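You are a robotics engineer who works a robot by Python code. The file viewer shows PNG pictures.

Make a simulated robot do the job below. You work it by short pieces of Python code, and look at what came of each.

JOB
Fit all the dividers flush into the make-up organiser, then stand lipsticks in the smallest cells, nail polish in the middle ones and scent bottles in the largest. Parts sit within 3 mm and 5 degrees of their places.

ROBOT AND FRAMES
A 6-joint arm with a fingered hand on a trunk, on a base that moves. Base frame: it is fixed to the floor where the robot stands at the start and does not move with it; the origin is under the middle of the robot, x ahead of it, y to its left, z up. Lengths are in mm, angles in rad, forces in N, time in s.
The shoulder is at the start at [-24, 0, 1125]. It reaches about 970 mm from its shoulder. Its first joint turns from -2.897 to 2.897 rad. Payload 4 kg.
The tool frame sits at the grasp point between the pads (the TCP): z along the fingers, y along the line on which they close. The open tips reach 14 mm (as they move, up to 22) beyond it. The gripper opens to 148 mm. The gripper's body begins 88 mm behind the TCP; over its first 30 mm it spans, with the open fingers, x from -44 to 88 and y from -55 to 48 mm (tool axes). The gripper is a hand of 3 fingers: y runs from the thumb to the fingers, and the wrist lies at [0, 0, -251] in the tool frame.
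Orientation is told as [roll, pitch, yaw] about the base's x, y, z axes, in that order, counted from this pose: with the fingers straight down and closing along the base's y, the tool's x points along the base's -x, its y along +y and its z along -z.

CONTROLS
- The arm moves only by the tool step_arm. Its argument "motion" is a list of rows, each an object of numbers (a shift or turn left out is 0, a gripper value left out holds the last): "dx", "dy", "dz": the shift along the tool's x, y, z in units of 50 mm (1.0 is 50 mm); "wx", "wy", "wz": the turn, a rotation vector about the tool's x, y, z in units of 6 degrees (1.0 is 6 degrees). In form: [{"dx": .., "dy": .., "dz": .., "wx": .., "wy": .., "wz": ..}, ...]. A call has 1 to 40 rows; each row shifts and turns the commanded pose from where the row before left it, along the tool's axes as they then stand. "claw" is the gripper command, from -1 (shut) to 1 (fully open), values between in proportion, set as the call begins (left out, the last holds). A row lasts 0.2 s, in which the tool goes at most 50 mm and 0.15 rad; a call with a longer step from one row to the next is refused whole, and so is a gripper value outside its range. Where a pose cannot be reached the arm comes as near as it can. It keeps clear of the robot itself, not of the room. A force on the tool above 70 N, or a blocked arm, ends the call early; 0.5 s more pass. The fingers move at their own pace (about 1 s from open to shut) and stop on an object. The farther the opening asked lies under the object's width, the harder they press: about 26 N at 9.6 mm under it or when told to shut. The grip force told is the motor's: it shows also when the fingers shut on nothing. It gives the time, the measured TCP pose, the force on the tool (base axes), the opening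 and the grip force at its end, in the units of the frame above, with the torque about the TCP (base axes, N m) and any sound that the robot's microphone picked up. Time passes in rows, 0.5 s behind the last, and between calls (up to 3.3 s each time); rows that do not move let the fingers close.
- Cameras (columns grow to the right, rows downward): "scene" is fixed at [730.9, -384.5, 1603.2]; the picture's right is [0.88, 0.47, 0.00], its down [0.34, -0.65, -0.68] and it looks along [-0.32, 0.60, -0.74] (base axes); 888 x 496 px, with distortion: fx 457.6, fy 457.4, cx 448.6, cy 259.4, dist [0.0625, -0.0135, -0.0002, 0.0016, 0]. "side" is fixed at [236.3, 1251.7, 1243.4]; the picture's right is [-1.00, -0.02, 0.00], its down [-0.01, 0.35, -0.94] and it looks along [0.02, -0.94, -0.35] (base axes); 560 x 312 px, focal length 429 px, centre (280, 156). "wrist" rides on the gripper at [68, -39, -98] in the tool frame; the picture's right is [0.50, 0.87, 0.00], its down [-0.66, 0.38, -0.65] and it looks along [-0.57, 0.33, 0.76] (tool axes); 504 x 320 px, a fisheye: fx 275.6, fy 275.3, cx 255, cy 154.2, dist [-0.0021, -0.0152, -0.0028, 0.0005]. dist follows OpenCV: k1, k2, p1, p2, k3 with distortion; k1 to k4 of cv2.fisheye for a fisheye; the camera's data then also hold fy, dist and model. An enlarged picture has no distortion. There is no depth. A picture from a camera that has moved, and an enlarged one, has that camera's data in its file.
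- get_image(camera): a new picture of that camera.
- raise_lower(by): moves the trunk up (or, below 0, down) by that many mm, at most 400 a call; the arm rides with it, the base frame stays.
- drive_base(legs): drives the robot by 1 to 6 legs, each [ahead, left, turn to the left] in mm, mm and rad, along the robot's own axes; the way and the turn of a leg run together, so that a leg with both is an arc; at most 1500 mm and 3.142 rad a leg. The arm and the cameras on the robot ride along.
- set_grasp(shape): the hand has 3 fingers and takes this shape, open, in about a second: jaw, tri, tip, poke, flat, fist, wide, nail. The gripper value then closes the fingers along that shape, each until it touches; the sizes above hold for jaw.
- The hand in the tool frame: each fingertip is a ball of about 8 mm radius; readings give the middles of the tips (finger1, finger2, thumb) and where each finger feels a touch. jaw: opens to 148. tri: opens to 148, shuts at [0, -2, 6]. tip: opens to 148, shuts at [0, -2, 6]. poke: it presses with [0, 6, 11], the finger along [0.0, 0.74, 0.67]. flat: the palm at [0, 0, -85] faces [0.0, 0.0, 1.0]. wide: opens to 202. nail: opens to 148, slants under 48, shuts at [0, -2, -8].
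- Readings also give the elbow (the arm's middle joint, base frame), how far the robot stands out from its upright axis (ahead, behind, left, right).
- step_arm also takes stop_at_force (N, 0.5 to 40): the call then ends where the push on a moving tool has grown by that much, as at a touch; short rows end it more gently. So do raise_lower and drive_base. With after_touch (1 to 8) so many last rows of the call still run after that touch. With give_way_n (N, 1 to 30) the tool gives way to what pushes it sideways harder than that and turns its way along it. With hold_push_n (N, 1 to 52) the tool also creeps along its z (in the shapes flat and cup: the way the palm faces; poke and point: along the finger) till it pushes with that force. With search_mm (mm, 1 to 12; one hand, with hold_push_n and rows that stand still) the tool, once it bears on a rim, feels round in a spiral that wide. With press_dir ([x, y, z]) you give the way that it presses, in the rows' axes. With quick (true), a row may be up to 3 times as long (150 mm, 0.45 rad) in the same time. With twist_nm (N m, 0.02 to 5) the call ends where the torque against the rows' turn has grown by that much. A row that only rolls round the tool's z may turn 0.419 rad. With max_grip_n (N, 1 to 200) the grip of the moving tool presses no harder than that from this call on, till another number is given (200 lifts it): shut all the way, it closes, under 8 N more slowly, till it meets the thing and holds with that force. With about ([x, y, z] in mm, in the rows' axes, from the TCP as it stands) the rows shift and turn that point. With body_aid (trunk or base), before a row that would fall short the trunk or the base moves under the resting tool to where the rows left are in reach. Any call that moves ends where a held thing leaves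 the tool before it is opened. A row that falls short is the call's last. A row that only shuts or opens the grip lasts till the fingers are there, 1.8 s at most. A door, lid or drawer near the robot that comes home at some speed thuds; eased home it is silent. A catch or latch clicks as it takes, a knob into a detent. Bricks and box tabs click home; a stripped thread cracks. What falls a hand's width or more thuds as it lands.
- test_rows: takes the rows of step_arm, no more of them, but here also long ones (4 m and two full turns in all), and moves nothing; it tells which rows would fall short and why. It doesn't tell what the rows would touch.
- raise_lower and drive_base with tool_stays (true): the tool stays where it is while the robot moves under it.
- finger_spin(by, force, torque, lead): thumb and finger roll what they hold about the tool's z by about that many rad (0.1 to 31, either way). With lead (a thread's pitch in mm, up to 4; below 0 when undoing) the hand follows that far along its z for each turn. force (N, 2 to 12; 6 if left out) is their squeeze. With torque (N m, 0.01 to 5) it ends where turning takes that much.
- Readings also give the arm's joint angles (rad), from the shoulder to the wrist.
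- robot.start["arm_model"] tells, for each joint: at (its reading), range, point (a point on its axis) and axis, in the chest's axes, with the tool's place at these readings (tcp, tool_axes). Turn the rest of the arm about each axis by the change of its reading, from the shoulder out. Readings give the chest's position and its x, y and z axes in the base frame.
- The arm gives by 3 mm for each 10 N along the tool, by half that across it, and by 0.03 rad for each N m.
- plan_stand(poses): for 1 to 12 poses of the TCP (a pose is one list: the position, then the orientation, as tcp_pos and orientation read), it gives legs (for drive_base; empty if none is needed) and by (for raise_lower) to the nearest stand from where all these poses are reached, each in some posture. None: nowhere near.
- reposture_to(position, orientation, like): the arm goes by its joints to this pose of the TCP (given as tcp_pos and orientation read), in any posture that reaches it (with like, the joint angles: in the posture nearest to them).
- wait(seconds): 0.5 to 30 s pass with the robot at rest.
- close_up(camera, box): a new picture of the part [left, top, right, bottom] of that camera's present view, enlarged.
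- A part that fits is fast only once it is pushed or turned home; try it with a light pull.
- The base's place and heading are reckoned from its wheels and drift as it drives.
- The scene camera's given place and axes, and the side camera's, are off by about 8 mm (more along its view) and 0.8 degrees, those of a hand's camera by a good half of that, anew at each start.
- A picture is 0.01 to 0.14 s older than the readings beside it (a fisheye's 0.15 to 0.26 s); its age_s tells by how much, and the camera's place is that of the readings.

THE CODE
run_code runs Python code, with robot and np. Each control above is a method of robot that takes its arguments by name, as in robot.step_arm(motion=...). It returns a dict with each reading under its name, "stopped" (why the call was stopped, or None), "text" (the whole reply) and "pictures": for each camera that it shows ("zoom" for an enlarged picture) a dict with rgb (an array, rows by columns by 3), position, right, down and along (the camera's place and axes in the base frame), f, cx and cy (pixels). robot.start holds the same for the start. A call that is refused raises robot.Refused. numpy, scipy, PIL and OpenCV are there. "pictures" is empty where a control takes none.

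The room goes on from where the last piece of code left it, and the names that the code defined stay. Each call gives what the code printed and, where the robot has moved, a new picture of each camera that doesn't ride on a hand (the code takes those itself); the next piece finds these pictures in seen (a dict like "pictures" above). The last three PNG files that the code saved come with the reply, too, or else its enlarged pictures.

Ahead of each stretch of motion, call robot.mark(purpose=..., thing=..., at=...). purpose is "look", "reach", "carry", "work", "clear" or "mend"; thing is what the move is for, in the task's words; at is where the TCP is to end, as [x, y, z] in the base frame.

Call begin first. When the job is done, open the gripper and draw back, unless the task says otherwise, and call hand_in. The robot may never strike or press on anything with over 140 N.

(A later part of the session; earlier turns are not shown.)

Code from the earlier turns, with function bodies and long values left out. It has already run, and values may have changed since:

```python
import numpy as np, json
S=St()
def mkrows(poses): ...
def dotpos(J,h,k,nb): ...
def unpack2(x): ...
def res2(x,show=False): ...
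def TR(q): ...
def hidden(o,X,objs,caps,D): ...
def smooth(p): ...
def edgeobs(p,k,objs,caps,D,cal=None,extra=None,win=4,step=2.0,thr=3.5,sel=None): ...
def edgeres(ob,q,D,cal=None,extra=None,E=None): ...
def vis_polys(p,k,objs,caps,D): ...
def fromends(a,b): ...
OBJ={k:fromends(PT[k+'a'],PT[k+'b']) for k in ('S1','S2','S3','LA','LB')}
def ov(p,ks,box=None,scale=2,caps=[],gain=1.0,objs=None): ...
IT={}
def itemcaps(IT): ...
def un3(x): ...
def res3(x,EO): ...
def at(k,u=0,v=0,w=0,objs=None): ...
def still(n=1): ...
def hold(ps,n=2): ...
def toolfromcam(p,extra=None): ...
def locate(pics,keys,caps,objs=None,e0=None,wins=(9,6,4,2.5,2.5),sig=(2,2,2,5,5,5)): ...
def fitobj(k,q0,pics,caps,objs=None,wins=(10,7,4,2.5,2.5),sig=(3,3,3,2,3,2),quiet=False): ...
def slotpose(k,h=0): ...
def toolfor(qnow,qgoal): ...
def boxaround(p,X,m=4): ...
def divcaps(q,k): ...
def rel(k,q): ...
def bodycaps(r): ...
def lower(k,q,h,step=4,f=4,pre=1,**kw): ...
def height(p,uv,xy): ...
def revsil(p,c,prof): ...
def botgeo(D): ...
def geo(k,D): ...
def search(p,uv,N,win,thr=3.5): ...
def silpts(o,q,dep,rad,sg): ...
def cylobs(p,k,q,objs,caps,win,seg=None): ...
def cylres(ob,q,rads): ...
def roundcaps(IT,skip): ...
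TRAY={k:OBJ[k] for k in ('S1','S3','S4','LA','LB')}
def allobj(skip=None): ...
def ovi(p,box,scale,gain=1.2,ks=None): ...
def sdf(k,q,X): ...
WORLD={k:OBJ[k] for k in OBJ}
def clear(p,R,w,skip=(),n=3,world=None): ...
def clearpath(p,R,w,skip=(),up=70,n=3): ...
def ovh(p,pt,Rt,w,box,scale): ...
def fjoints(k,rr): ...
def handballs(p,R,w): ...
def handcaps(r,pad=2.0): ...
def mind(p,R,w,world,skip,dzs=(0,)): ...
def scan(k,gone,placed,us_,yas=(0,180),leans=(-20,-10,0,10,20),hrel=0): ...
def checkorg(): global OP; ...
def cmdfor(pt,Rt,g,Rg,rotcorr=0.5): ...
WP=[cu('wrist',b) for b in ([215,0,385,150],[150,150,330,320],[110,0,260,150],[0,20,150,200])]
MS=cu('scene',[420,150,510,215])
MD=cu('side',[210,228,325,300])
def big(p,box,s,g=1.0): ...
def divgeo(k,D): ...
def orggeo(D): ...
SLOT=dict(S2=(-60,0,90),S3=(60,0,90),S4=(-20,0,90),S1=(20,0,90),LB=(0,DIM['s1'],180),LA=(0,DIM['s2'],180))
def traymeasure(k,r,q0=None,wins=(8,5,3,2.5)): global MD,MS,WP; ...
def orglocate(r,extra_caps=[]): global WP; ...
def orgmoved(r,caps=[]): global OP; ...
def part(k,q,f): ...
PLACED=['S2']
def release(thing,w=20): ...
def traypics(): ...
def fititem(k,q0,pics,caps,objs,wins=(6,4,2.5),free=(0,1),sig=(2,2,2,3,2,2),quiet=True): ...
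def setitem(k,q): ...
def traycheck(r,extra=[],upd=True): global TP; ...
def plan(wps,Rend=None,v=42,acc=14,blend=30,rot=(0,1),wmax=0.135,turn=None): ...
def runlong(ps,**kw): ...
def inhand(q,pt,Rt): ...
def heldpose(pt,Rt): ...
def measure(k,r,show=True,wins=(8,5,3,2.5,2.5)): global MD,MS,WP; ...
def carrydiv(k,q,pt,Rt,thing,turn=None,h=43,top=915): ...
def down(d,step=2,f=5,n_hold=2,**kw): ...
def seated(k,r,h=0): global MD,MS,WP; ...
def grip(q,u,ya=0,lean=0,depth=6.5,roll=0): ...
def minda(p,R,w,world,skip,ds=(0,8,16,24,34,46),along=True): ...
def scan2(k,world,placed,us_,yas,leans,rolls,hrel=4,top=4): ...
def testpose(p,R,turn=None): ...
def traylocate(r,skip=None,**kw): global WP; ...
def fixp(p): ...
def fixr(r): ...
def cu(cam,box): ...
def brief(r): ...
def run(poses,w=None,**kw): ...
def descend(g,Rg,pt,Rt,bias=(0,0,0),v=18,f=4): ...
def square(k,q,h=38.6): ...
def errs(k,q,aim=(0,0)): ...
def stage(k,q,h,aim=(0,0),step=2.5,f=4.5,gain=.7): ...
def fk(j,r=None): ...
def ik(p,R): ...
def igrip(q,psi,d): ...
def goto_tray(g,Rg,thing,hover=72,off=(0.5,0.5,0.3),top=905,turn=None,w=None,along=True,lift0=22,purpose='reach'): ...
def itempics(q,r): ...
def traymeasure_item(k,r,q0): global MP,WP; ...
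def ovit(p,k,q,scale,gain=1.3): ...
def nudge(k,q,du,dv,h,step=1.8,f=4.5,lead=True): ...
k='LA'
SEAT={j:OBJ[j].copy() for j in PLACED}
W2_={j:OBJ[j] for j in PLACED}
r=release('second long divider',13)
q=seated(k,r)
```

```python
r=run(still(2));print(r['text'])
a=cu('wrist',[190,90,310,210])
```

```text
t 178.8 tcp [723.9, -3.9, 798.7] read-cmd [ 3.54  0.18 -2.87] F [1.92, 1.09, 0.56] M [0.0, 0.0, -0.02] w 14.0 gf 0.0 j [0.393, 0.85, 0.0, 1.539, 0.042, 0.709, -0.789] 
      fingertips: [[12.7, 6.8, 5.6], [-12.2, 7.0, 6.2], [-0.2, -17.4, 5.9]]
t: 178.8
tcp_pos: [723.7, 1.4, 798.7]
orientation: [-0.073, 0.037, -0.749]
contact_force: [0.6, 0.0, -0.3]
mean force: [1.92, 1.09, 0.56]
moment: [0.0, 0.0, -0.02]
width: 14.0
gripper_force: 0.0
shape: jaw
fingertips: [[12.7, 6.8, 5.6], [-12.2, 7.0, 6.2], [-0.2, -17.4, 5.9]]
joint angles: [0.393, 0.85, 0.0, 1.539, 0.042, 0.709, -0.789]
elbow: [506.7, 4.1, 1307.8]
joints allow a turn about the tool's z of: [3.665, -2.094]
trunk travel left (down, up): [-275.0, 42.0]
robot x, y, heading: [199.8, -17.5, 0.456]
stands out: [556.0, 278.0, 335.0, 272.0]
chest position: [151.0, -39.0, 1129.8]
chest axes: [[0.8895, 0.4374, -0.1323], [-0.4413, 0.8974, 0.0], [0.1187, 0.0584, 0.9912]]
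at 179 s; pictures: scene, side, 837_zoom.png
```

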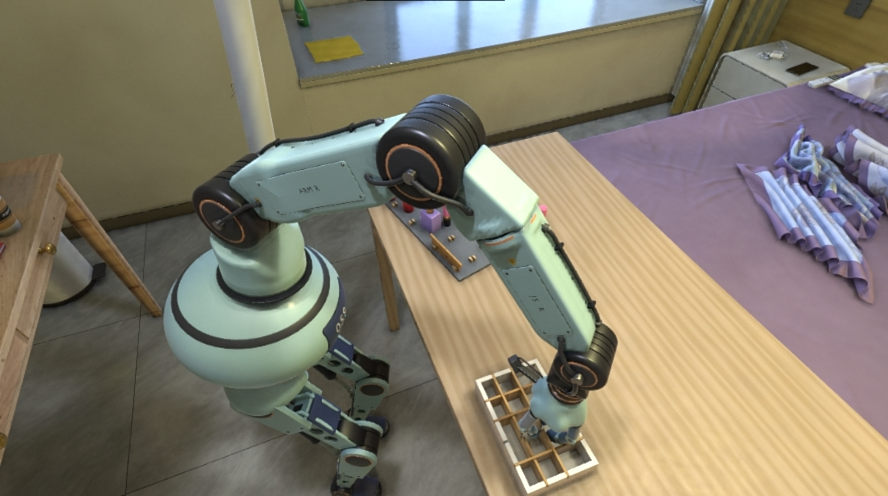

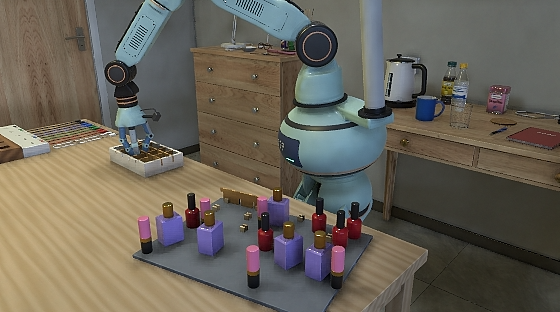

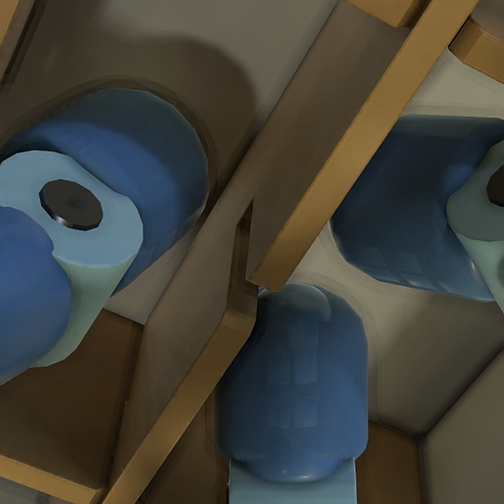

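```python
q=seated(k,r);OBJ['LA']=q.copy();WORLD['LA']=OBJ['LA'];PLACED.append('LA');SEAT['LA']=q.copy()
k='S1'
W2_={j:OBJ[j] for j in PLACED};W2_['O']=OBJ['O']
for u in (-14,-11,-8,28,31,34,37):
  for dep in (5,6.5):
    print(u,dep,[ (h,w,mind(*grip(slotpose(k,h),u,0,0,dep),w,W2_,[])[0]) for h,w in ((4,4),(4,14),(6.5,4),(6.5,14))], minda(*grip(OBJ[k],u,0,0,dep),22,WORLD,[k])[0])
```

```text
fit LA [704.93   5.75 801.18 138.7    0.28  -0.08] [('scene', 89, 0.17), ('scene', 116, 0.18), ('side', 131, 0.09)] sd [0.04 0.04 0.05 0.02 0.06 0.05]
   in slot frame: centre [0.54 0.31 0.06] angles [ 0.04  0.28 -0.08] lower corners [-96.73   0.43 -36.07] [ 97.91   0.55 -35.81]
-14 5 [(4, 4, (-6.3, 'LB', 'f1.0')), (4, 14, (-8.9, 'LB', 'f1.0')), (6.5, 4, (-4.8, 'LB', 'f1.0')), (6.5, 14, (-7.5, 'LB', 'f1.0'))] (29.1, 'B3', 'f1.m')
-14 6.5 [(4, 4, (-7.7, 'LB', 'f1.0')), (4, 14, (-9.7, 'LB', 'f1.0')), (6.5, 4, (-5.8, 'LB', 'f1.0')), (6.5, 14, (-8.8, 'LB', 'f1.0'))] (28.3, 'B3', 'f1.m')
-11 5 [(4, 4, (-4.5, 'LA', 'f2.0')), (4, 14, (-7.4, 'LA', 'f2.0')), (6.5, 4, (-2.7, 'LA', 'f2.0')), (6.5, 14, (-5.5, 'LA', 'f2.0'))] (31.6, 'B3', 'f1.m')
-11 6.5 [(4, 4, (-5.6, 'LA', 'f2.0')), (4, 14, (-7.9, 'LA', 'f2.0')), (6.5, 4, (-3.9, 'LA', 'f2.0')), (6.5, 14, (-6.7, 'LA', 'f2.0'))] (30.9, 'B3', 'f1.m')
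-8 5 [(4, 4, (-6.3, 'LA', 'f2.0')), (4, 14, (-8.9, 'LA', 'f2.0')), (6.5, 4, (-4.8, 'LA', 'f2.0')), (6.5, 14, (-7.4, 'LA', 'f2.0'))] (34.2, 'B3', 'f1.m')
-8 6.5 [(4, 4, (-7.7, 'LA', 'f2.0')), (4, 14, (-9.6, 'LA', 'f2.0')), (6.5, 4, (-5.8, 'LA', 'f2.0')), (6.5, 14, (-8.8, 'LA', 'f2.0'))] (33.5, 'B3', 'f1.m')
28 5 [(4, 4, (-4.0, 'LA', 'f1.0')), (4, 14, (-6.9, 'LA', 'f1.0')), (6.5, 4, (-2.3, 'LA', 'f1.0')), (6.5, 14, (-5.1, 'LA', 'f1.0'))] (88.6, 'N1', 'f2.1')
28 6.5 [(4, 4, (-5.3, 'LA', 'f1.0')), (4, 14, (-7.7, 'LA', 'f1.0')), (6.5, 4, (-3.4, 'LA', 'f1.0')), (6.5, 14, (-6.3, 'LA', 'f1.0'))] (88.4, 'N1', 'f2.1')
31 5 [(4, 4, (-2.1, 'LA', 'f1.0')), (4, 14, (-4.9, 'LA', 'f1.0')), (6.5, 4, (-0.3, 'LA', 'f1.0')), (6.5, 14, (-3.0, 'LA', 'f1.0'))] (89.1, 'N1', 'f2.0')
31 6.5 [(4, 4, (-3.2, 'LA', 'f1.0')), (4, 14, (-5.8, 'LA', 'f1.0')), (6.5, 4, (-1.4, 'LA', 'f1.0')), (6.5, 14, (-4.2, 'LA', 'f1.0'))] (88.9, 'N1', 'f2.1')
34 5 [(4, 4, (-0.1, 'LA', 'f1.0')), (4, 14, (-2.8, 'LA', 'f1.0')), (6.5, 4, (1.8, 'LA', 'f1.0')), (6.5, 14, (-1.0, 'LA', 'f1.0'))] (89.6, 'N1', 'f2.0')
34 6.5 [(4, 4, (-1.1, 'LA', 'f1.0')), (4, 14, (-3.9, 'LA', 'f1.0')), (6.5, 4, (0.6, 'LA', 'f1.0')), (6.5, 14, (-2.0, 'LA', 'f1.0'))] (89.5, 'N1', 'f2.1')
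37 5 [(4, 4, (-1.6, 'O', 'f2.0')), (4, 14, (-4.4, 'O', 'f2.0')), (6.5, 4, (0.2, 'O', 'f2.0')), (6.5, 14, (-2.6, 'O', 'f2.0'))] (90.1, 'N1', 'f2.0')
37 6.5 [(4, 4, (-2.8, 'O', 'f2.0')), (4, 14, (-5.4, 'O', 'f2.0')), (6.5, 4, (-0.9, 'O', 'f2.0')), (6.5, 14, (-3.7, 'O', 'f2.0'))] (90.1, 'N1', 'f2.0')
at 179 s; pictures: 839_zoom.png, 840_zoom.png, 841_zoom.png
```

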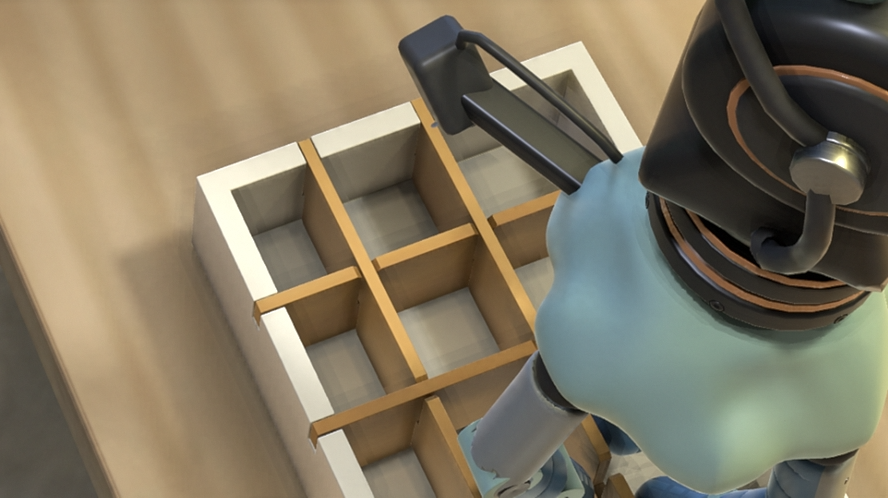

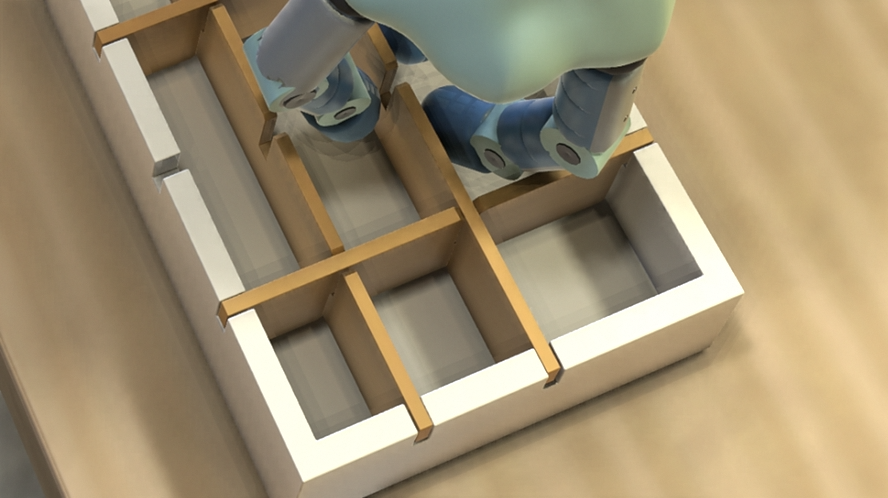

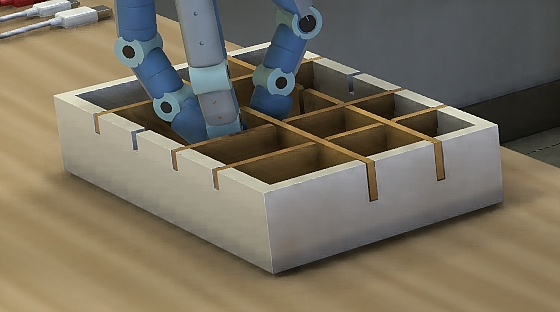

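```python
def descend(g,Rg,pt,Rt,bias=(0,0,0),v=18,f=4,**kw):
    gc,Rc_=cmdfor(pt,Rt,g,Rg);gc=gc+bias;d=np.linalg.norm(gc-S.p);ax=(S.p-gc)/d
    ax=-Rg[:,2] if ax@-Rg[:,2]>ax[2] else np.array([0,0,1.])
    return run(hold(plan([gc+ax*d*.72,gc],Rc_,v=v,acc=5,rot=(0,.4),blend=8),3),**kw)
def checkorg():
    global OP
    OP=[cu('scene',b) for b in ([465,352,565,432],[490,416,610,496])]+[cu('side',[100,132,193,184])]
    oo={j:OBJ[j] for j in PLACED};cps=handcaps(S.r)+bodycaps(S.r)
    q=fitobj('O',OBJ['O'],OP,[cps]*3,oo,wins=(4,2.5,2.5),sig=(2,2,.01,1,.001,.001));print('   moved by',q-OBJ['O']);OBJ['O']=q;WORLD['O']=q
    for j in PLACED:
        if j in SLOT:
            oo={i:OBJ[i] for i in PLACED+['O'] if i!=j};q=fitobj(j,slotpose(j),OP,[cps]*3,oo,wins=(4,2.5,2.5),quiet=True);print(j,end='');rel(j,q)
            if abs(q[2]-OBJ['O'][2])<.5: OBJ[j]=q;WORLD[j]=q
U=34.5;YA=0;DEPTH=5.8
g,Rg=grip(OBJ[k],U,YA,0,DEPTH);print(ik(g,Rg),ik(*grip(slotpose(k),U,YA,0,DEPTH)))
r=goto_tray(g,Rg,'last short divider',turn=17,off=(1.5,1.2,-0.3),hover=60,top=880)
checkorg()
q,pt,Rt=traymeasure(k,r)
```

```text
[-0.52  0.6   0.    2.22 -0.31  0.22  0.16] [ 0.37  0.83  0.    1.57  0.08  0.62 -2.41]
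t 183.3 tcp [392.0, 289.5, 864.7] read-cmd [ 2.11 -1.42  1.1 ] F [-0.47, 0.03, -0.14] M [-0.01, 0.0, 0.0] w 13.0 gf 0.0 j [-0.524, 0.428, 0.0, 2.243, -0.159, 0.361, 0.003] 
      fingertips: [[12.7, 6.8, 5.6], [-12.2, 7.0, 6.2], [0.1, -14.3, 5.9]]
fit O [699.91  -0.76 801.12 -41.32  -0.    -0.  ] [('scene', 550, 0.25), ('scene', 547, 0.12), ('side', 926, 0.11)] sd [0.01 0.01 0.01 0.01 0.   0.  ]
   moved by [-0.02 -0.   -0.    0.01 -0.   -0.  ]
S2   in slot frame: centre [-0.1   0.35  0.02] angles [-0.05  0.13  0.06] lower corners [-57.93   0.47 -35.92] [ 57.65   0.38 -36.04]
LB   in slot frame: centre [-0.02 -0.08  0.1 ] angles [ 0.1   0.3  -0.02] lower corners [-97.33  -0.06 -35.92] [ 97.31   0.27 -35.87]
S4   in slot frame: centre [-0.23  0.29  0.05] angles [-0.   -0.05  0.07] lower corners [-58.06   0.27 -35.88] [ 57.52   0.26 -36.03]
S3   in slot frame: centre [-0.13  0.1   0.07] angles [0.02 0.08 0.11] lower corners [-57.99   0.13 -35.82] [ 57.59   0.17 -36.04]
LA   in slot frame: centre [0.47 0.31 0.1 ] angles [ 0.01  0.26 -0.04] lower corners [-96.82   0.45 -35.97] [ 97.82   0.5  -35.83]
numpy/_core/fromnumeric.py:3860: RuntimeWarning: Mean of empty slice.
  return _methods._mean(a, axis=axis, dtype=dtype,
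numpy/_core/_methods.py:144: RuntimeWarning: invalid value encountered in scalar divide
  ret = ret.dtype.type(ret / rcount)
located: n 0 med nan in nan e [0. 0. 0. 0. 0. 0.] tool [392.74 291.94 864.99] [ -0.14   0.51 -26.25] tool-cmd [2.85 1.02 1.39] [-0.14  0.51  0.39]
fit S1 [359.08 305.08 801.34 -26.82  -0.25   0.05] [('wrist', 177, 0.62), ('wrist', 48, 0.63), ('scene', 211, 1.81), ('side', 198, 0.13)] sd [0.03 0.03 0.02 0.03 0.07 0.04]
   vs start [ 0.1   0.62  0.23 -0.17 -0.25  0.05]
at 183 s; pictures: scene, side, ov.png
```

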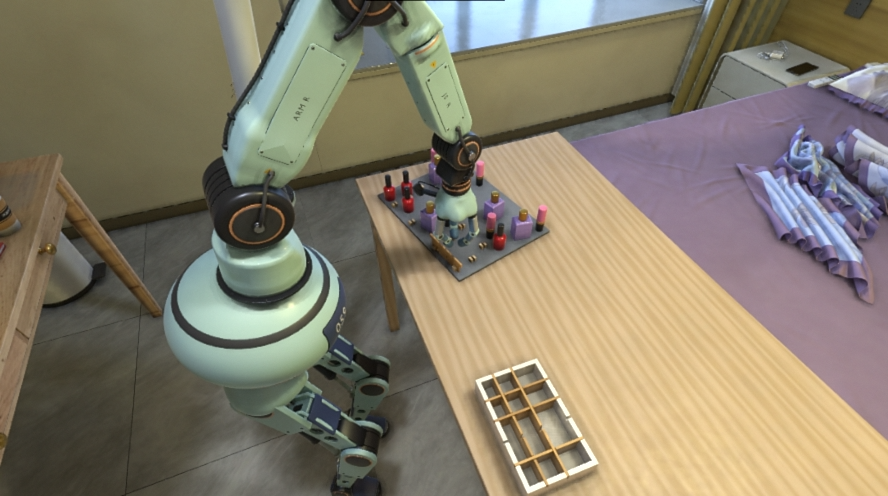

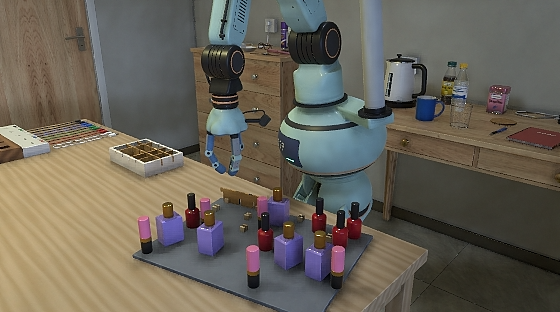

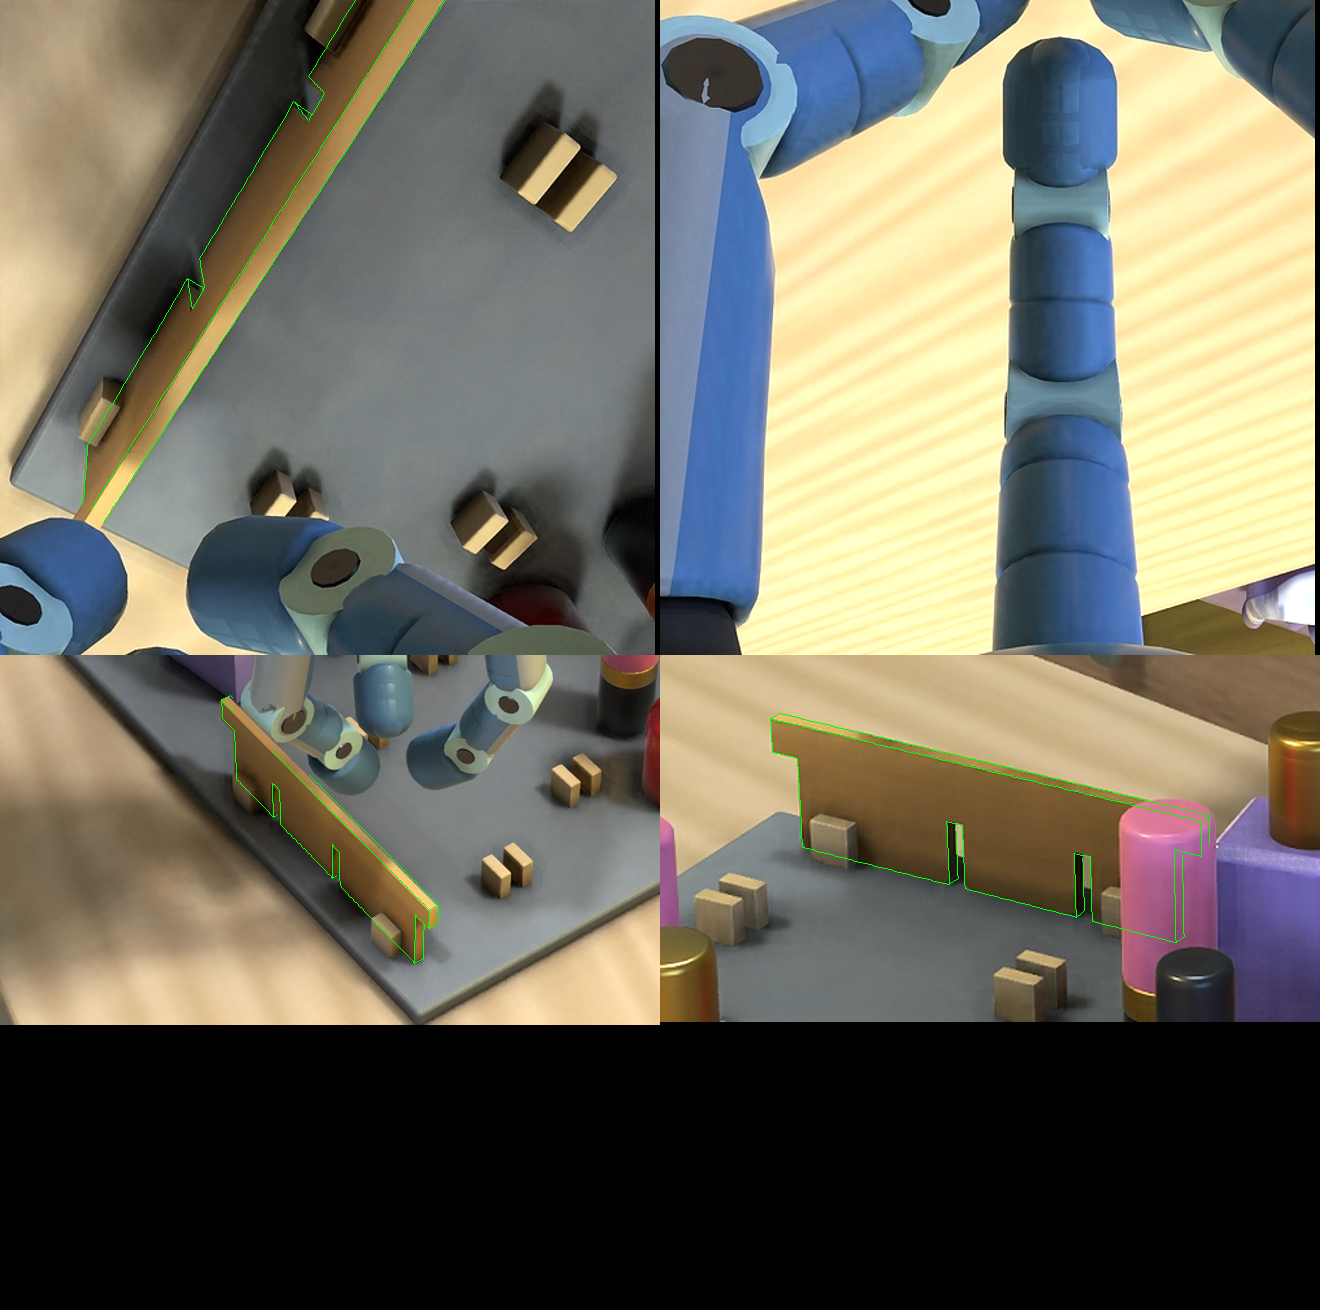

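```python
def selflocate(k,r,q0):
    hc=handcaps(r);rc=roundcaps(IT,None);ob=allobj(k)
    qf=fitobj(k,q0,[MS,MD],[hc+bodycaps(r)+rc]*2,ob,wins=(5,3,2.5));o2=dict(ob);o2[k]=qf;print('   vs start',qf-OBJ[k])
    pt,Rt=locate(WP,[k]+[j for j in ob if np.linalg.norm(ob[j][:2]-S.p[:2])<260],hc+rc,objs=o2,sig=(1.5,1.5,1.0,4,4,4))
    return qf,pt,Rt
q,pt,Rt=selflocate(k,r,OBJ[k])
OBJ[k]=q.copy()
g,Rg=grip(q,U,YA,0,DEPTH)
t=robot.test_rows(motion=mkrows(plan([g],Rg,v=18,acc=5)))['text'];print(t[:200])
r=descend(g,Rg,pt,Rt,bias=(0,0,0.5),w=22)
q,pt,Rt=traymeasure(k,r);q,pt,Rt=selflocate(k,r,OBJ[k])
g,Rg=grip(q,U,YA,0,DEPTH);c,R=TR(q);print('tool - goal in plate frame',(pt-g)@R)
tips=np.array(r['fingertips']);print('tips in plate frame',(pt+tips@Rt.T-c)@R)
```

```text
fit S1 [359.14 304.53 801.09 -26.71  -0.29   0.  ] [('scene', 209, 0.26), ('side', 198, 0.13)] sd [0.04 0.03 0.02 0.03 0.07 0.03]
   vs start [ 0.16  0.06 -0.02 -0.06 -0.29  0.  ]
located: n 229 med 0.41 in 0.9 e [ 0.31 -0.06 -0.07 -2.15  4.88  0.81] tool [392.56 291.74 864.47] [ -0.37   0.7  -26.21] tool-cmd [2.67 0.82 0.87] [-0.37  0.7   0.44]
every row is in reach
fingertips at the last pose, as now bent (base frame): [[383.0, 305.0, 799.0], [404.0, 295.0, 798.0], [384.0, 280.0, 799.0]]
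t 185.2 tcp [389.6, 291.8, 803.4] read-cmd [0.74 0.46 0.5 ] F [0.31, -0.05, 0.04] M [0.02, 0.01, -0.02] w 22.1 gf 0.0 j [-0.524, 0.597, 0.0, 2.224, -0.304, 0.216, 0.159] 
      fingertips: [[15.6, 9.2, 5.6], [-17.5, 9.4, 5.9], [-0.3, -18.8, 6.4]]
located: n 0 med nan in nan e [0. 0. 0. 0. 0. 0.] tool [391.03 292.31 802.25] [ -0.22  -0.01 -26.58] tool-cmd [ 2.16  0.97 -0.65] [-0.11  0.33  0.35]
fit S1 [359.06 304.54 801.13 -26.66   0.14   0.01] [('wrist', 123, 0.3), ('wrist', 45, 0.31), ('wrist', 9, 0.29), ('scene', 131, 0.39), ('side', 140, 0.19)] sd [0.04 0.02 0.02 0.02 0.05 0.04]
   vs start [-0.08  0.01  0.05  0.05  0.43  0.01]
fit S1 [359.17 304.49 801.1  -26.67  -0.27   0.06] [('scene', 131, 0.34), ('side', 139, 0.2)] sd [0.05 0.04 0.03 0.03 0.11 0.04]
   vs start [ 0.03 -0.04  0.01  0.03  0.02  0.06]
located: n 183 med 0.2 in 0.8 e [-0.08  0.36  0.92 -2.92  6.47  0.38] tool [390.31 292.42 802.57] [ -0.53   0.24 -26.56] tool-cmd [ 1.44  1.08 -0.33] [-0.43  0.59  0.37]
tool - goal in plate frame [-1.26 -0.32 -0.68]
tips in plate frame [[ 17.61  12.32  -4.07]
 [ 50.7   12.59  -4.48]
 [ 33.56 -15.65  -4.8 ]]
at 185 s; pictures: scene, side, ov.png
```

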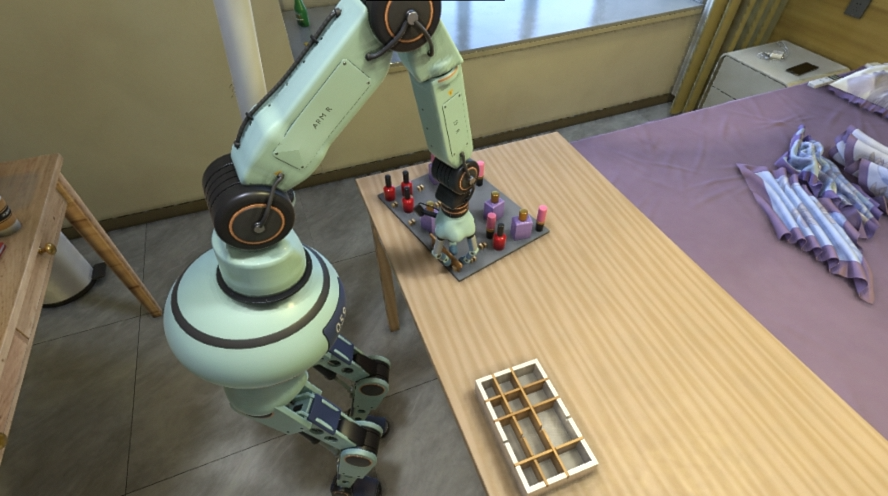

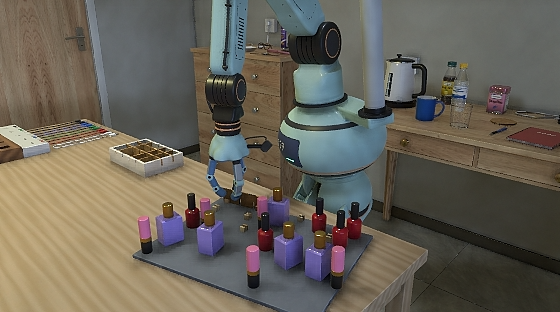

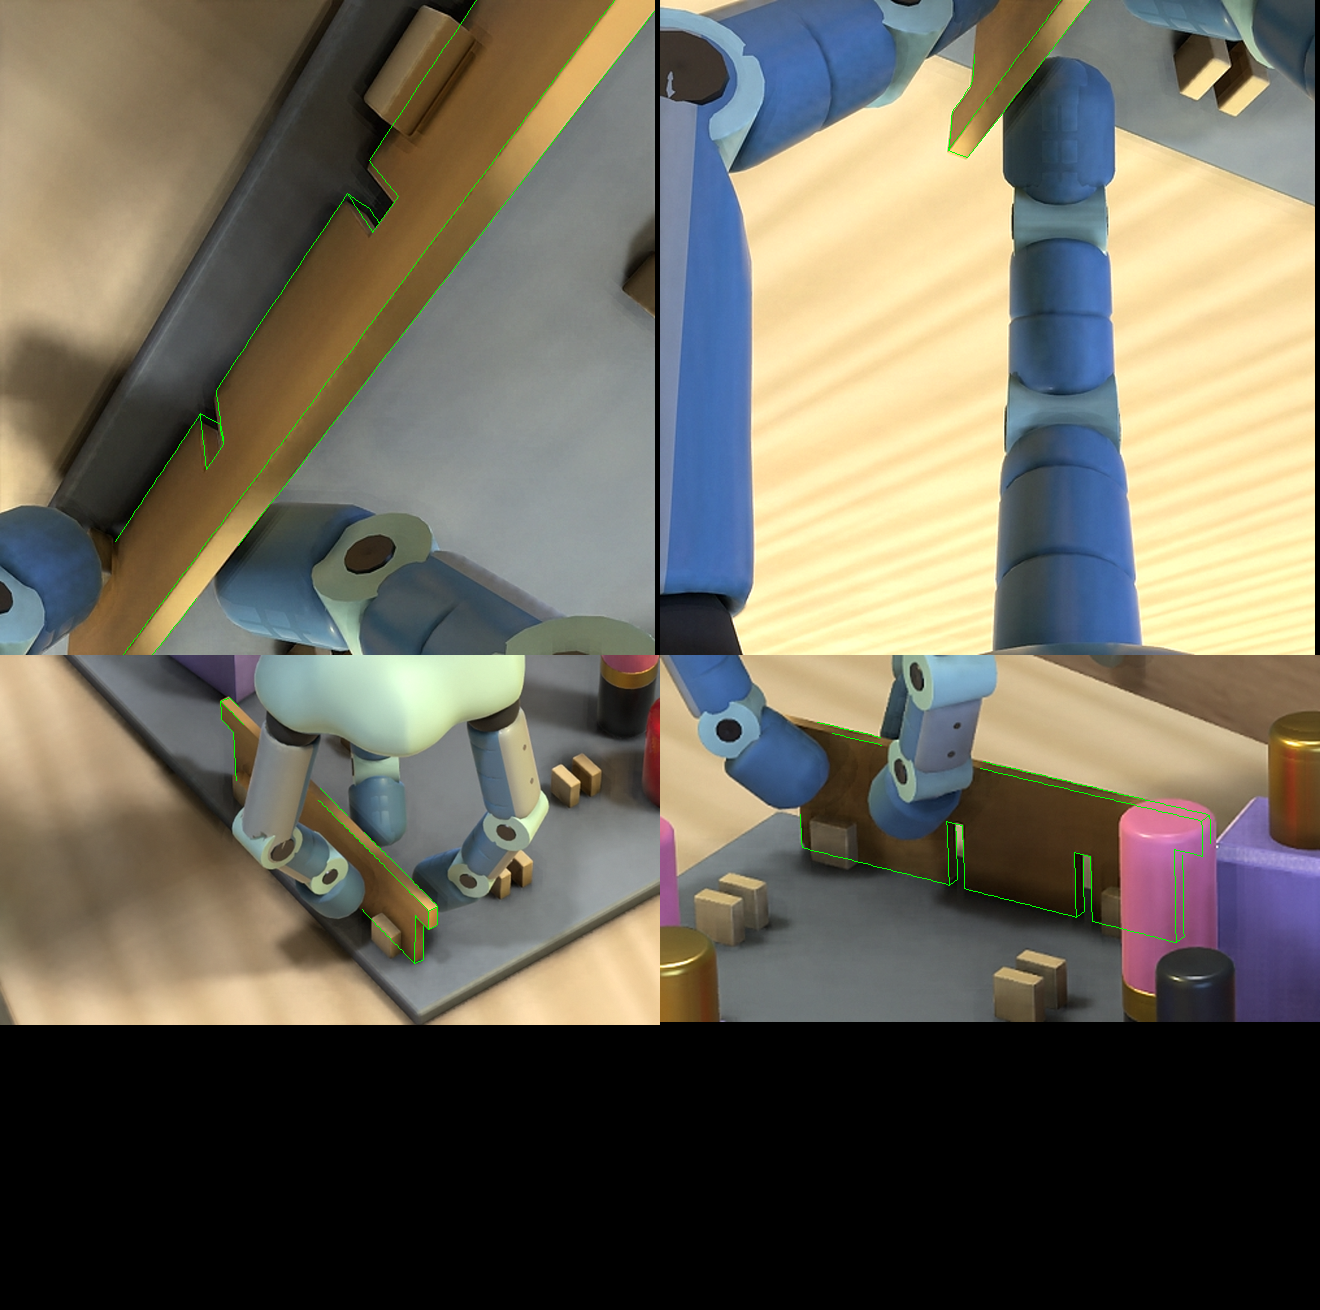

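```python
r=run(still(1),w=0,max_grip_n=15);r=run(still(2))
pt0,Rt0=pt,Rt
q,pt,Rt=traymeasure(k,r);q,pt,Rt=selflocate(k,r,q)
```

```text
t 186.5 tcp [389.7, 291.8, 803.6] read-cmd [0.84 0.46 0.7 ] F [-0.14, 0.01, 0.29] M [-0.02, -0.01, 0.0] w 2.1 gf 15.3 j [-0.524, 0.595, 0.0, 2.224, -0.302, 0.216, 0.157] 
      fingertips: [[6.8, 5.2, 6.4], [-6.9, 4.8, 6.4], [0.5, -11.0, 6.8]] | touch: [[5.6, 1.0, 5.9], [-4.4, 0.2, 5.9], [-0.4, -5.0, 6.2]]
t 187.1 tcp [389.6, 291.7, 803.4] read-cmd [0.74 0.36 0.5 ] F [-0.39, -0.05, -0.29] M [-0.02, 0.02, -0.03] w 3.2 gf 15.1 j [-0.524, 0.597, 0.0, 2.224, -0.304, 0.216, 0.159] 
      fingertips: [[5.0, 5.1, 4.5], [-5.0, 5.4, 4.6], [-0.1, -10.3, 6.1]] | touch: [-, -, [0.0, -3.8, 5.7]]
located: n 0 med nan in nan e [0. 0. 0. 0. 0. 0.] tool [391.   292.17 802.23] [ -0.25  -0.02 -26.57] tool-cmd [ 2.14  0.83 -0.67] [-0.14  0.33  0.36]
fit S1 [358.51 304.57 801.88 -26.7    1.63  -0.71] [('wrist', 101, 0.22), ('wrist', 12, 0.8), ('wrist', 5, 0.24), ('scene', 84, 0.55), ('side', 124, 0.19)] sd [0.04 0.03 0.03 0.03 0.05 0.06]
   vs start [-0.63  0.04  0.79  0.01  1.93 -0.72]
fit S1 [358.69 304.41 801.77 -26.68   1.14  -0.61] [('scene', 86, 0.31), ('side', 122, 0.17)] sd [0.04 0.04 0.03 0.03 0.11 0.05]
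   vs start [-0.45 -0.12  0.68  0.03  1.43 -0.61]
located: n 132 med 0.17 in 0.83 e [-0.44  0.41  0.87 -3.18  6.1   0.25] tool [389.96 292.29 802.53] [ -0.57   0.21 -26.55] tool-cmd [ 1.1   0.95 -0.37] [-0.46  0.56  0.37]
at 187 s; pictures: scene, side, ov.png
```

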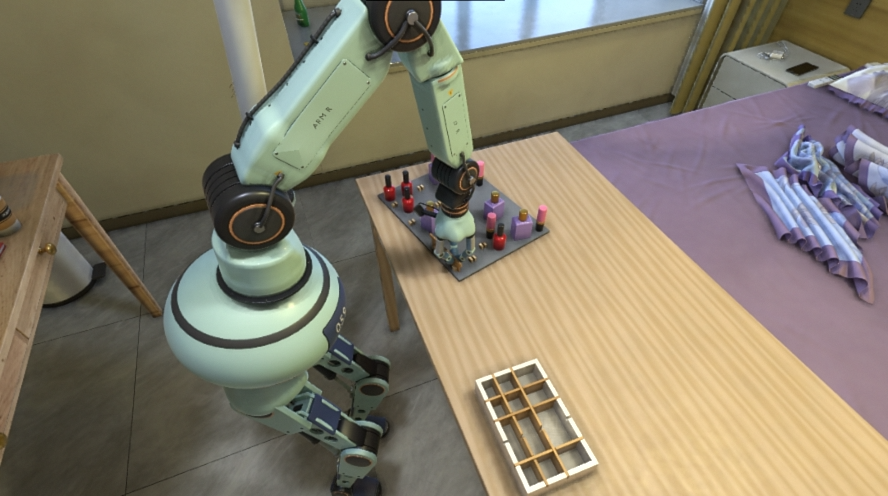

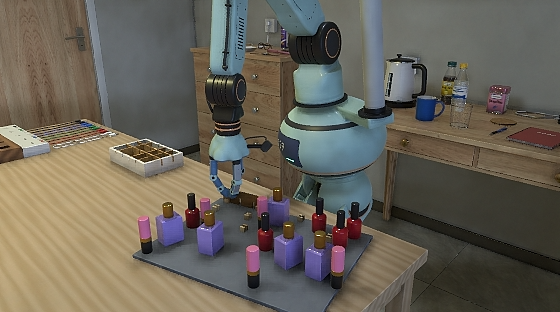

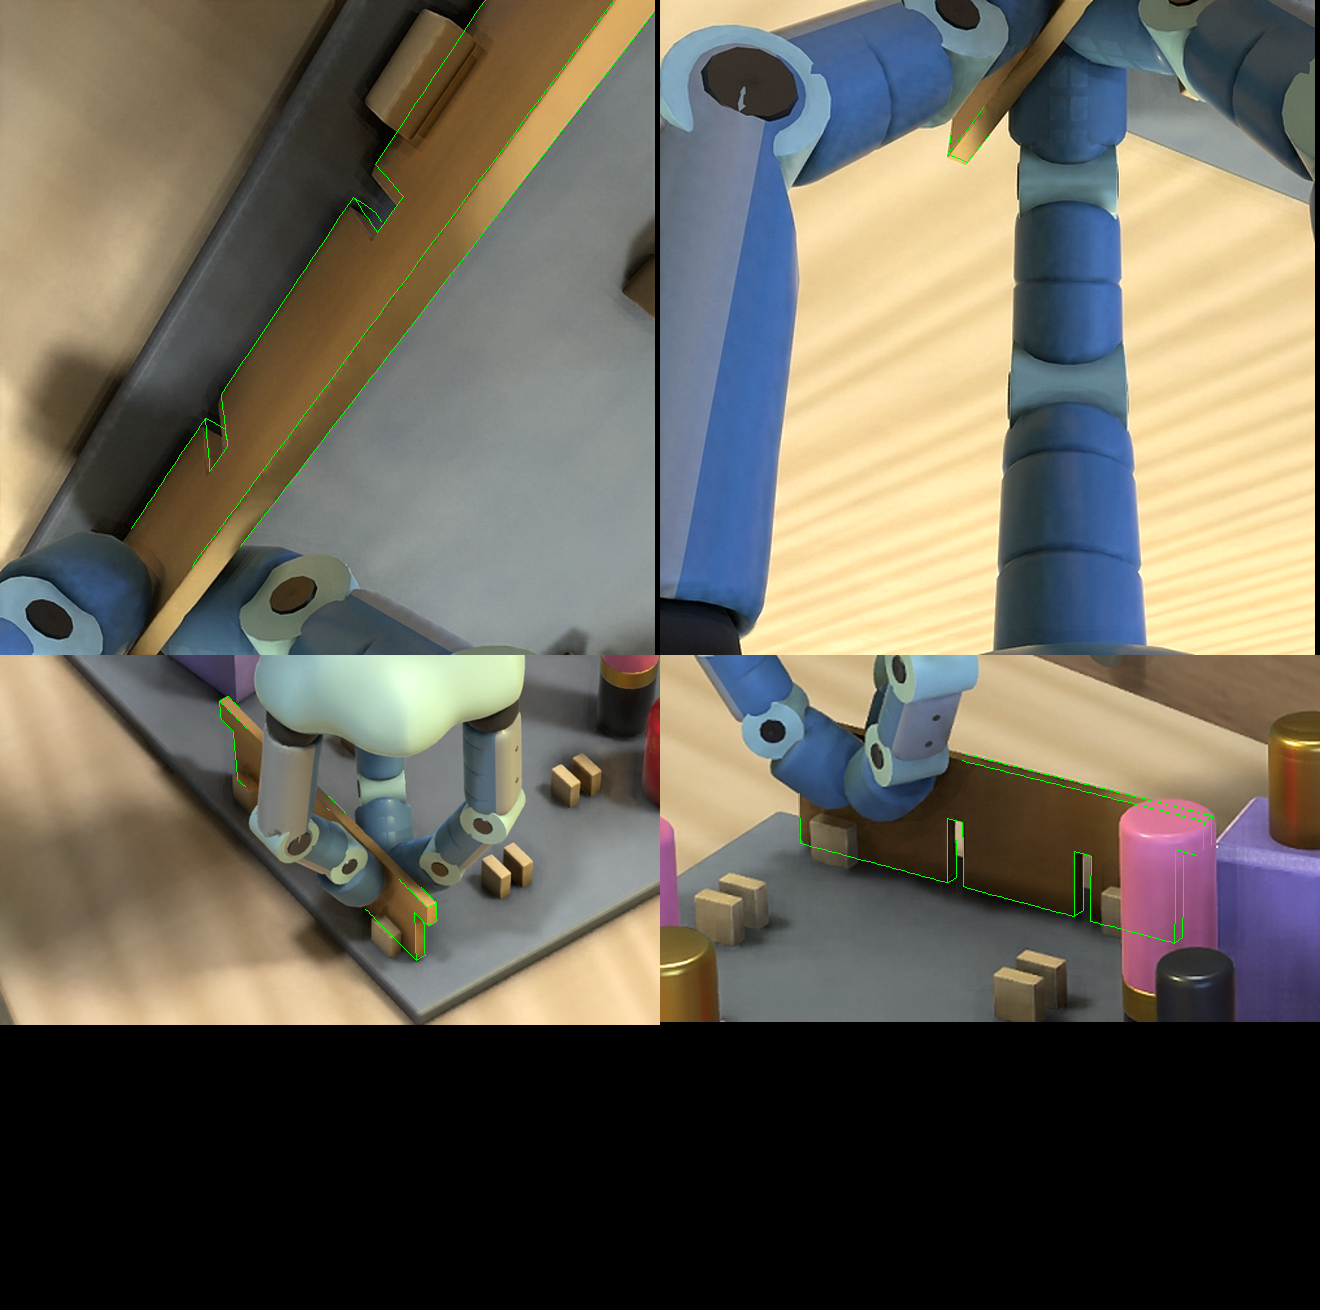

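```python
ps=carrydiv(k,q,pt,Rt,'last short divider',turn=75,h=43,top=895)
r=runlong(ps)
del TRAY[k],WORLD[k]
q=measure(k,r,wins=(12,8,5,3,2.5,2.5))
oo={j:OBJ[j] for j in ['O']+PLACED}
qf=fitobj(k,q,MS+[MD],[handcaps(r)+bodycaps(r)]*len(MS)+[handcaps(r)],oo,wins=(8,5,3,2.5));rel(k,qf)
```

```text
24 [730.76  11.74 848.37] [-1.24  0.26 48.42]
t 192.0 tcp [734.8, 11.2, 844.8] read-cmd [ 4.04 -0.54 -3.57] F [0.2, 0.11, -0.05] M [0.0, -0.02, 0.0] w 3.2 gf 15.5 j [0.375, 0.737, 0.0, 1.602, 0.058, 0.672, -2.389] 
      fingertips: [[5.0, 5.1, 4.5], [-5.0, 5.4, 4.6], [-0.1, -10.3, 6.1]] | touch: [-, -, [0.1, -5.4, 4.1]]
located: n 1370 med 0.32 in 0.88 e [ 1.78  0.53  0.27 -0.24  4.85 -0.94] tool [734.31  12.46 844.48] [-0.94  0.35 48.75] tool-cmd [ 3.55  0.72 -3.89] [0.31 0.09 0.33]
fit S1 [714.36 -14.6  843.09  48.39   1.5   -1.5 ] [('wrist', 129, 0.37), ('wrist', 16, 0.47), ('wrist', 3, 0.15), ('wrist', 66, 0.3), ('scene', 87, 0.98), ('side', 195, 0.21)] sd [0.02 0.02 0.02 0.02 0.04 0.03]
   vs in-hand guess [-0.3   0.12 -0.73 -0.24  0.73 -1.03]
   in slot frame: centre [-0.85  0.01 41.96] angles [-0.28  1.5  -1.5 ] lower corners [-57.67   1.23   4.47] [57.87  0.67  7.5 ]
fit S1 [714.35 -14.82 843.04  48.38   1.56  -1.51] [('scene', 82, 0.36), ('side', 196, 0.19)] sd [0.03 0.04 0.03 0.04 0.06 0.04]
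   in slot frame: centre [-1.03 -0.13 41.92] angles [-0.3   1.56 -1.51] lower corners [-57.84   1.14   4.42] [57.69  0.55  7.47]
at 192 s; pictures: scene, side, ov.png
```

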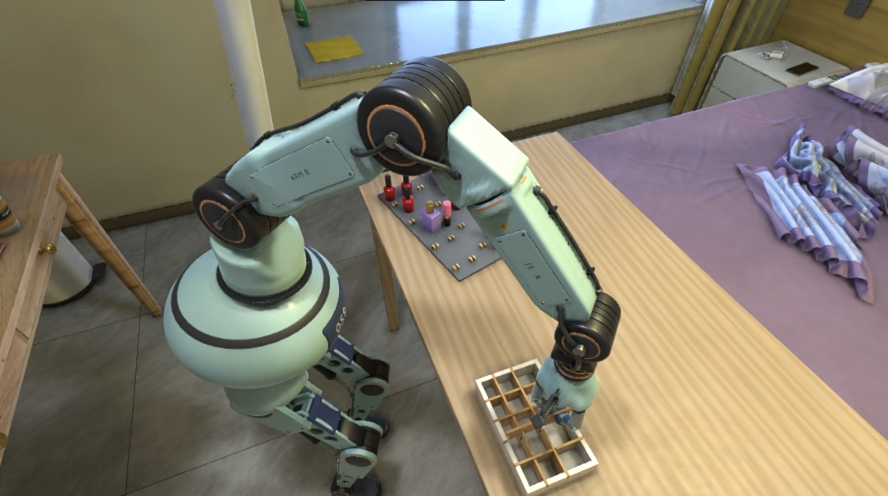

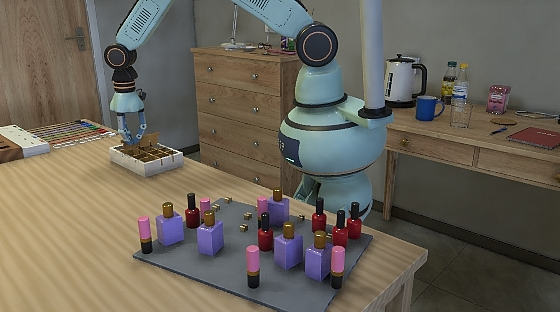

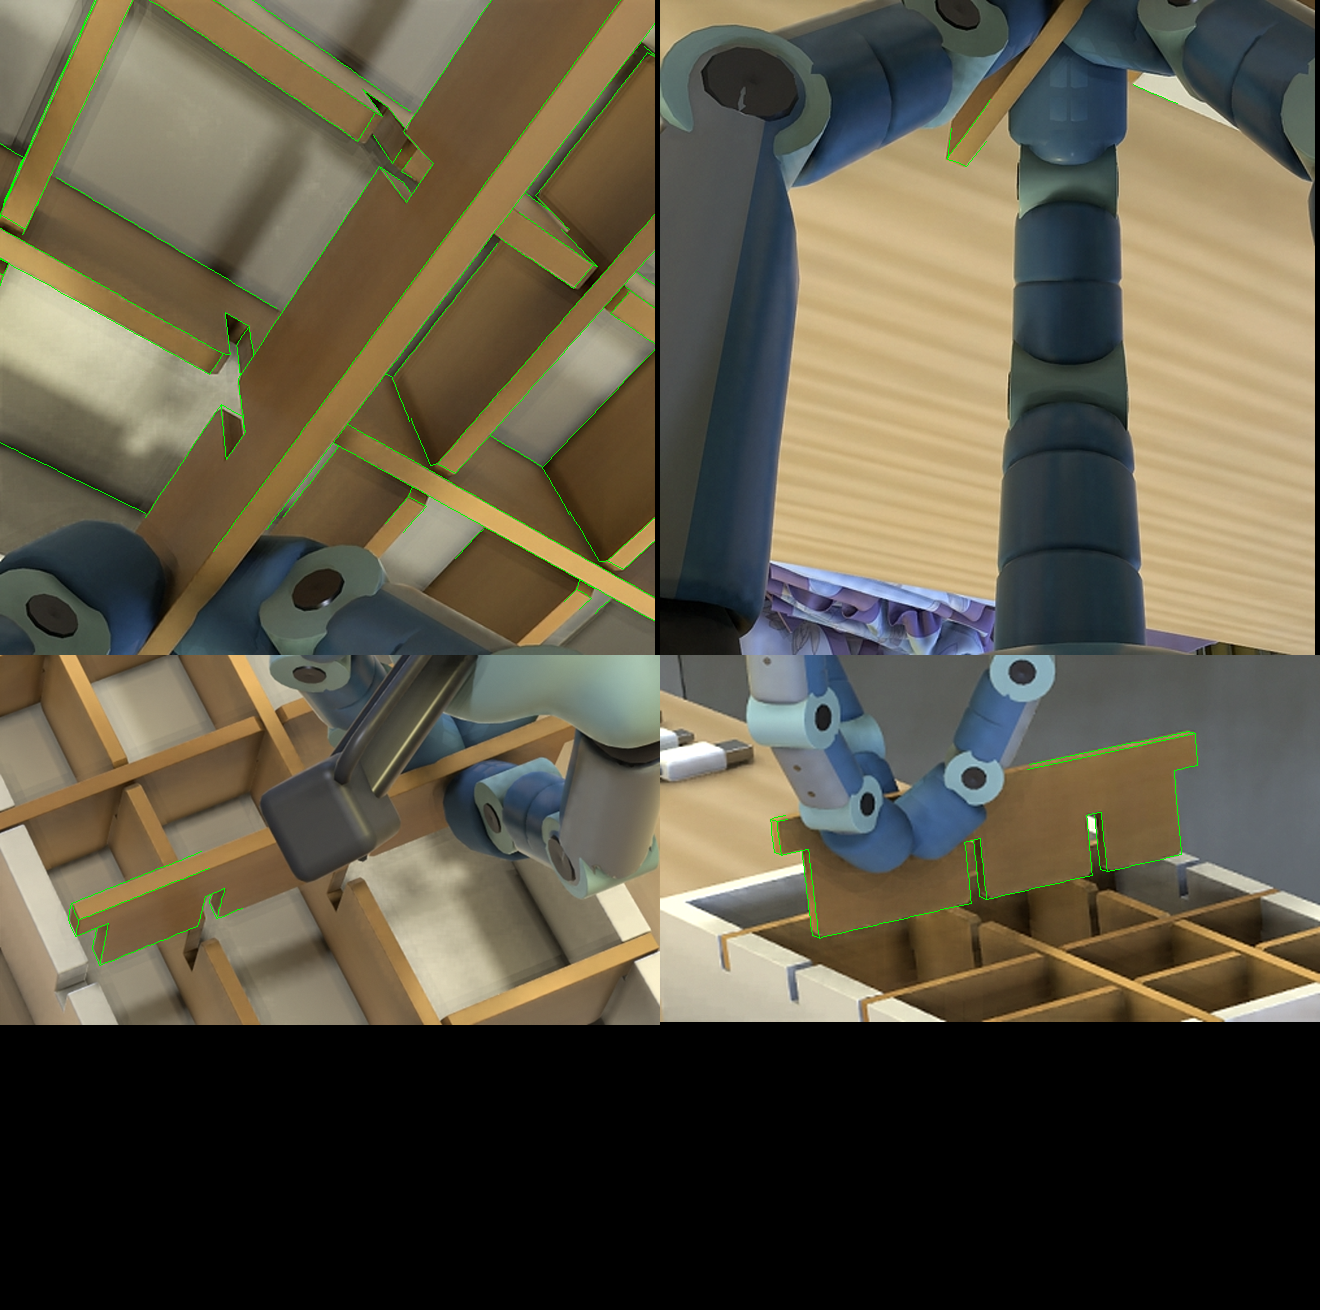

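```python
robot.mark(purpose='carry',thing='last short divider',at=(S.p-[0,0,36]).tolist())
r,q=square(k,q);print(errs(k,q))
```

```text
t 193.1 tcp [734.1, 12.8, 839.4] read-cmd [ 2.9   0.17 -4.67] F [0.12, -0.08, -0.35] M [-0.01, 0.01, -0.02] w 3.3 gf 14.3 j [0.356, 0.745, 0.0, 1.6, -0.002, 0.663, -2.334] 
      fingertips: [[5.0, 5.1, 4.5], [-5.0, 5.4, 4.6], [-0.1, -10.3, 6.1]] | touch: [-, -, [-0.3, -5.2, 5.1]]
located: n 1382 med 0.33 in 0.87 e [ 2.25 -0.35 -0.84  0.12  4.83  1.16] tool [734.55  13.77 839.84] [-2.33  1.74 49.19] tool-cmd [ 3.36  1.15 -4.22] [ 0.41 -0.02  0.53]
fit S1 [714.89 -13.43 839.34  48.84   0.14  -0.13] [('wrist', 129, 0.51), ('wrist', 17, 0.52), ('wrist', 66, 0.37), ('scene', 103, 0.52), ('side', 187, 0.18)] sd [0.02 0.02 0.03 0.02 0.04 0.03]
   vs in-hand guess [ 0.06  0.05  0.01 -0.04  0.05 -0.02]
   in slot frame: centre [ 0.37  0.38 38.21] angles [ 0.16  0.14 -0.13] lower corners [-57.33   0.31   2.08] [58.25  0.64  2.35]
(np.float64(0.4318430909444391), np.float64(0.23550178600477775), np.float64(0.5820541673421652))
at 193 s; pictures: scene, side, 891_zoom.png, 892_zoom.png, 893_zoom.png
```

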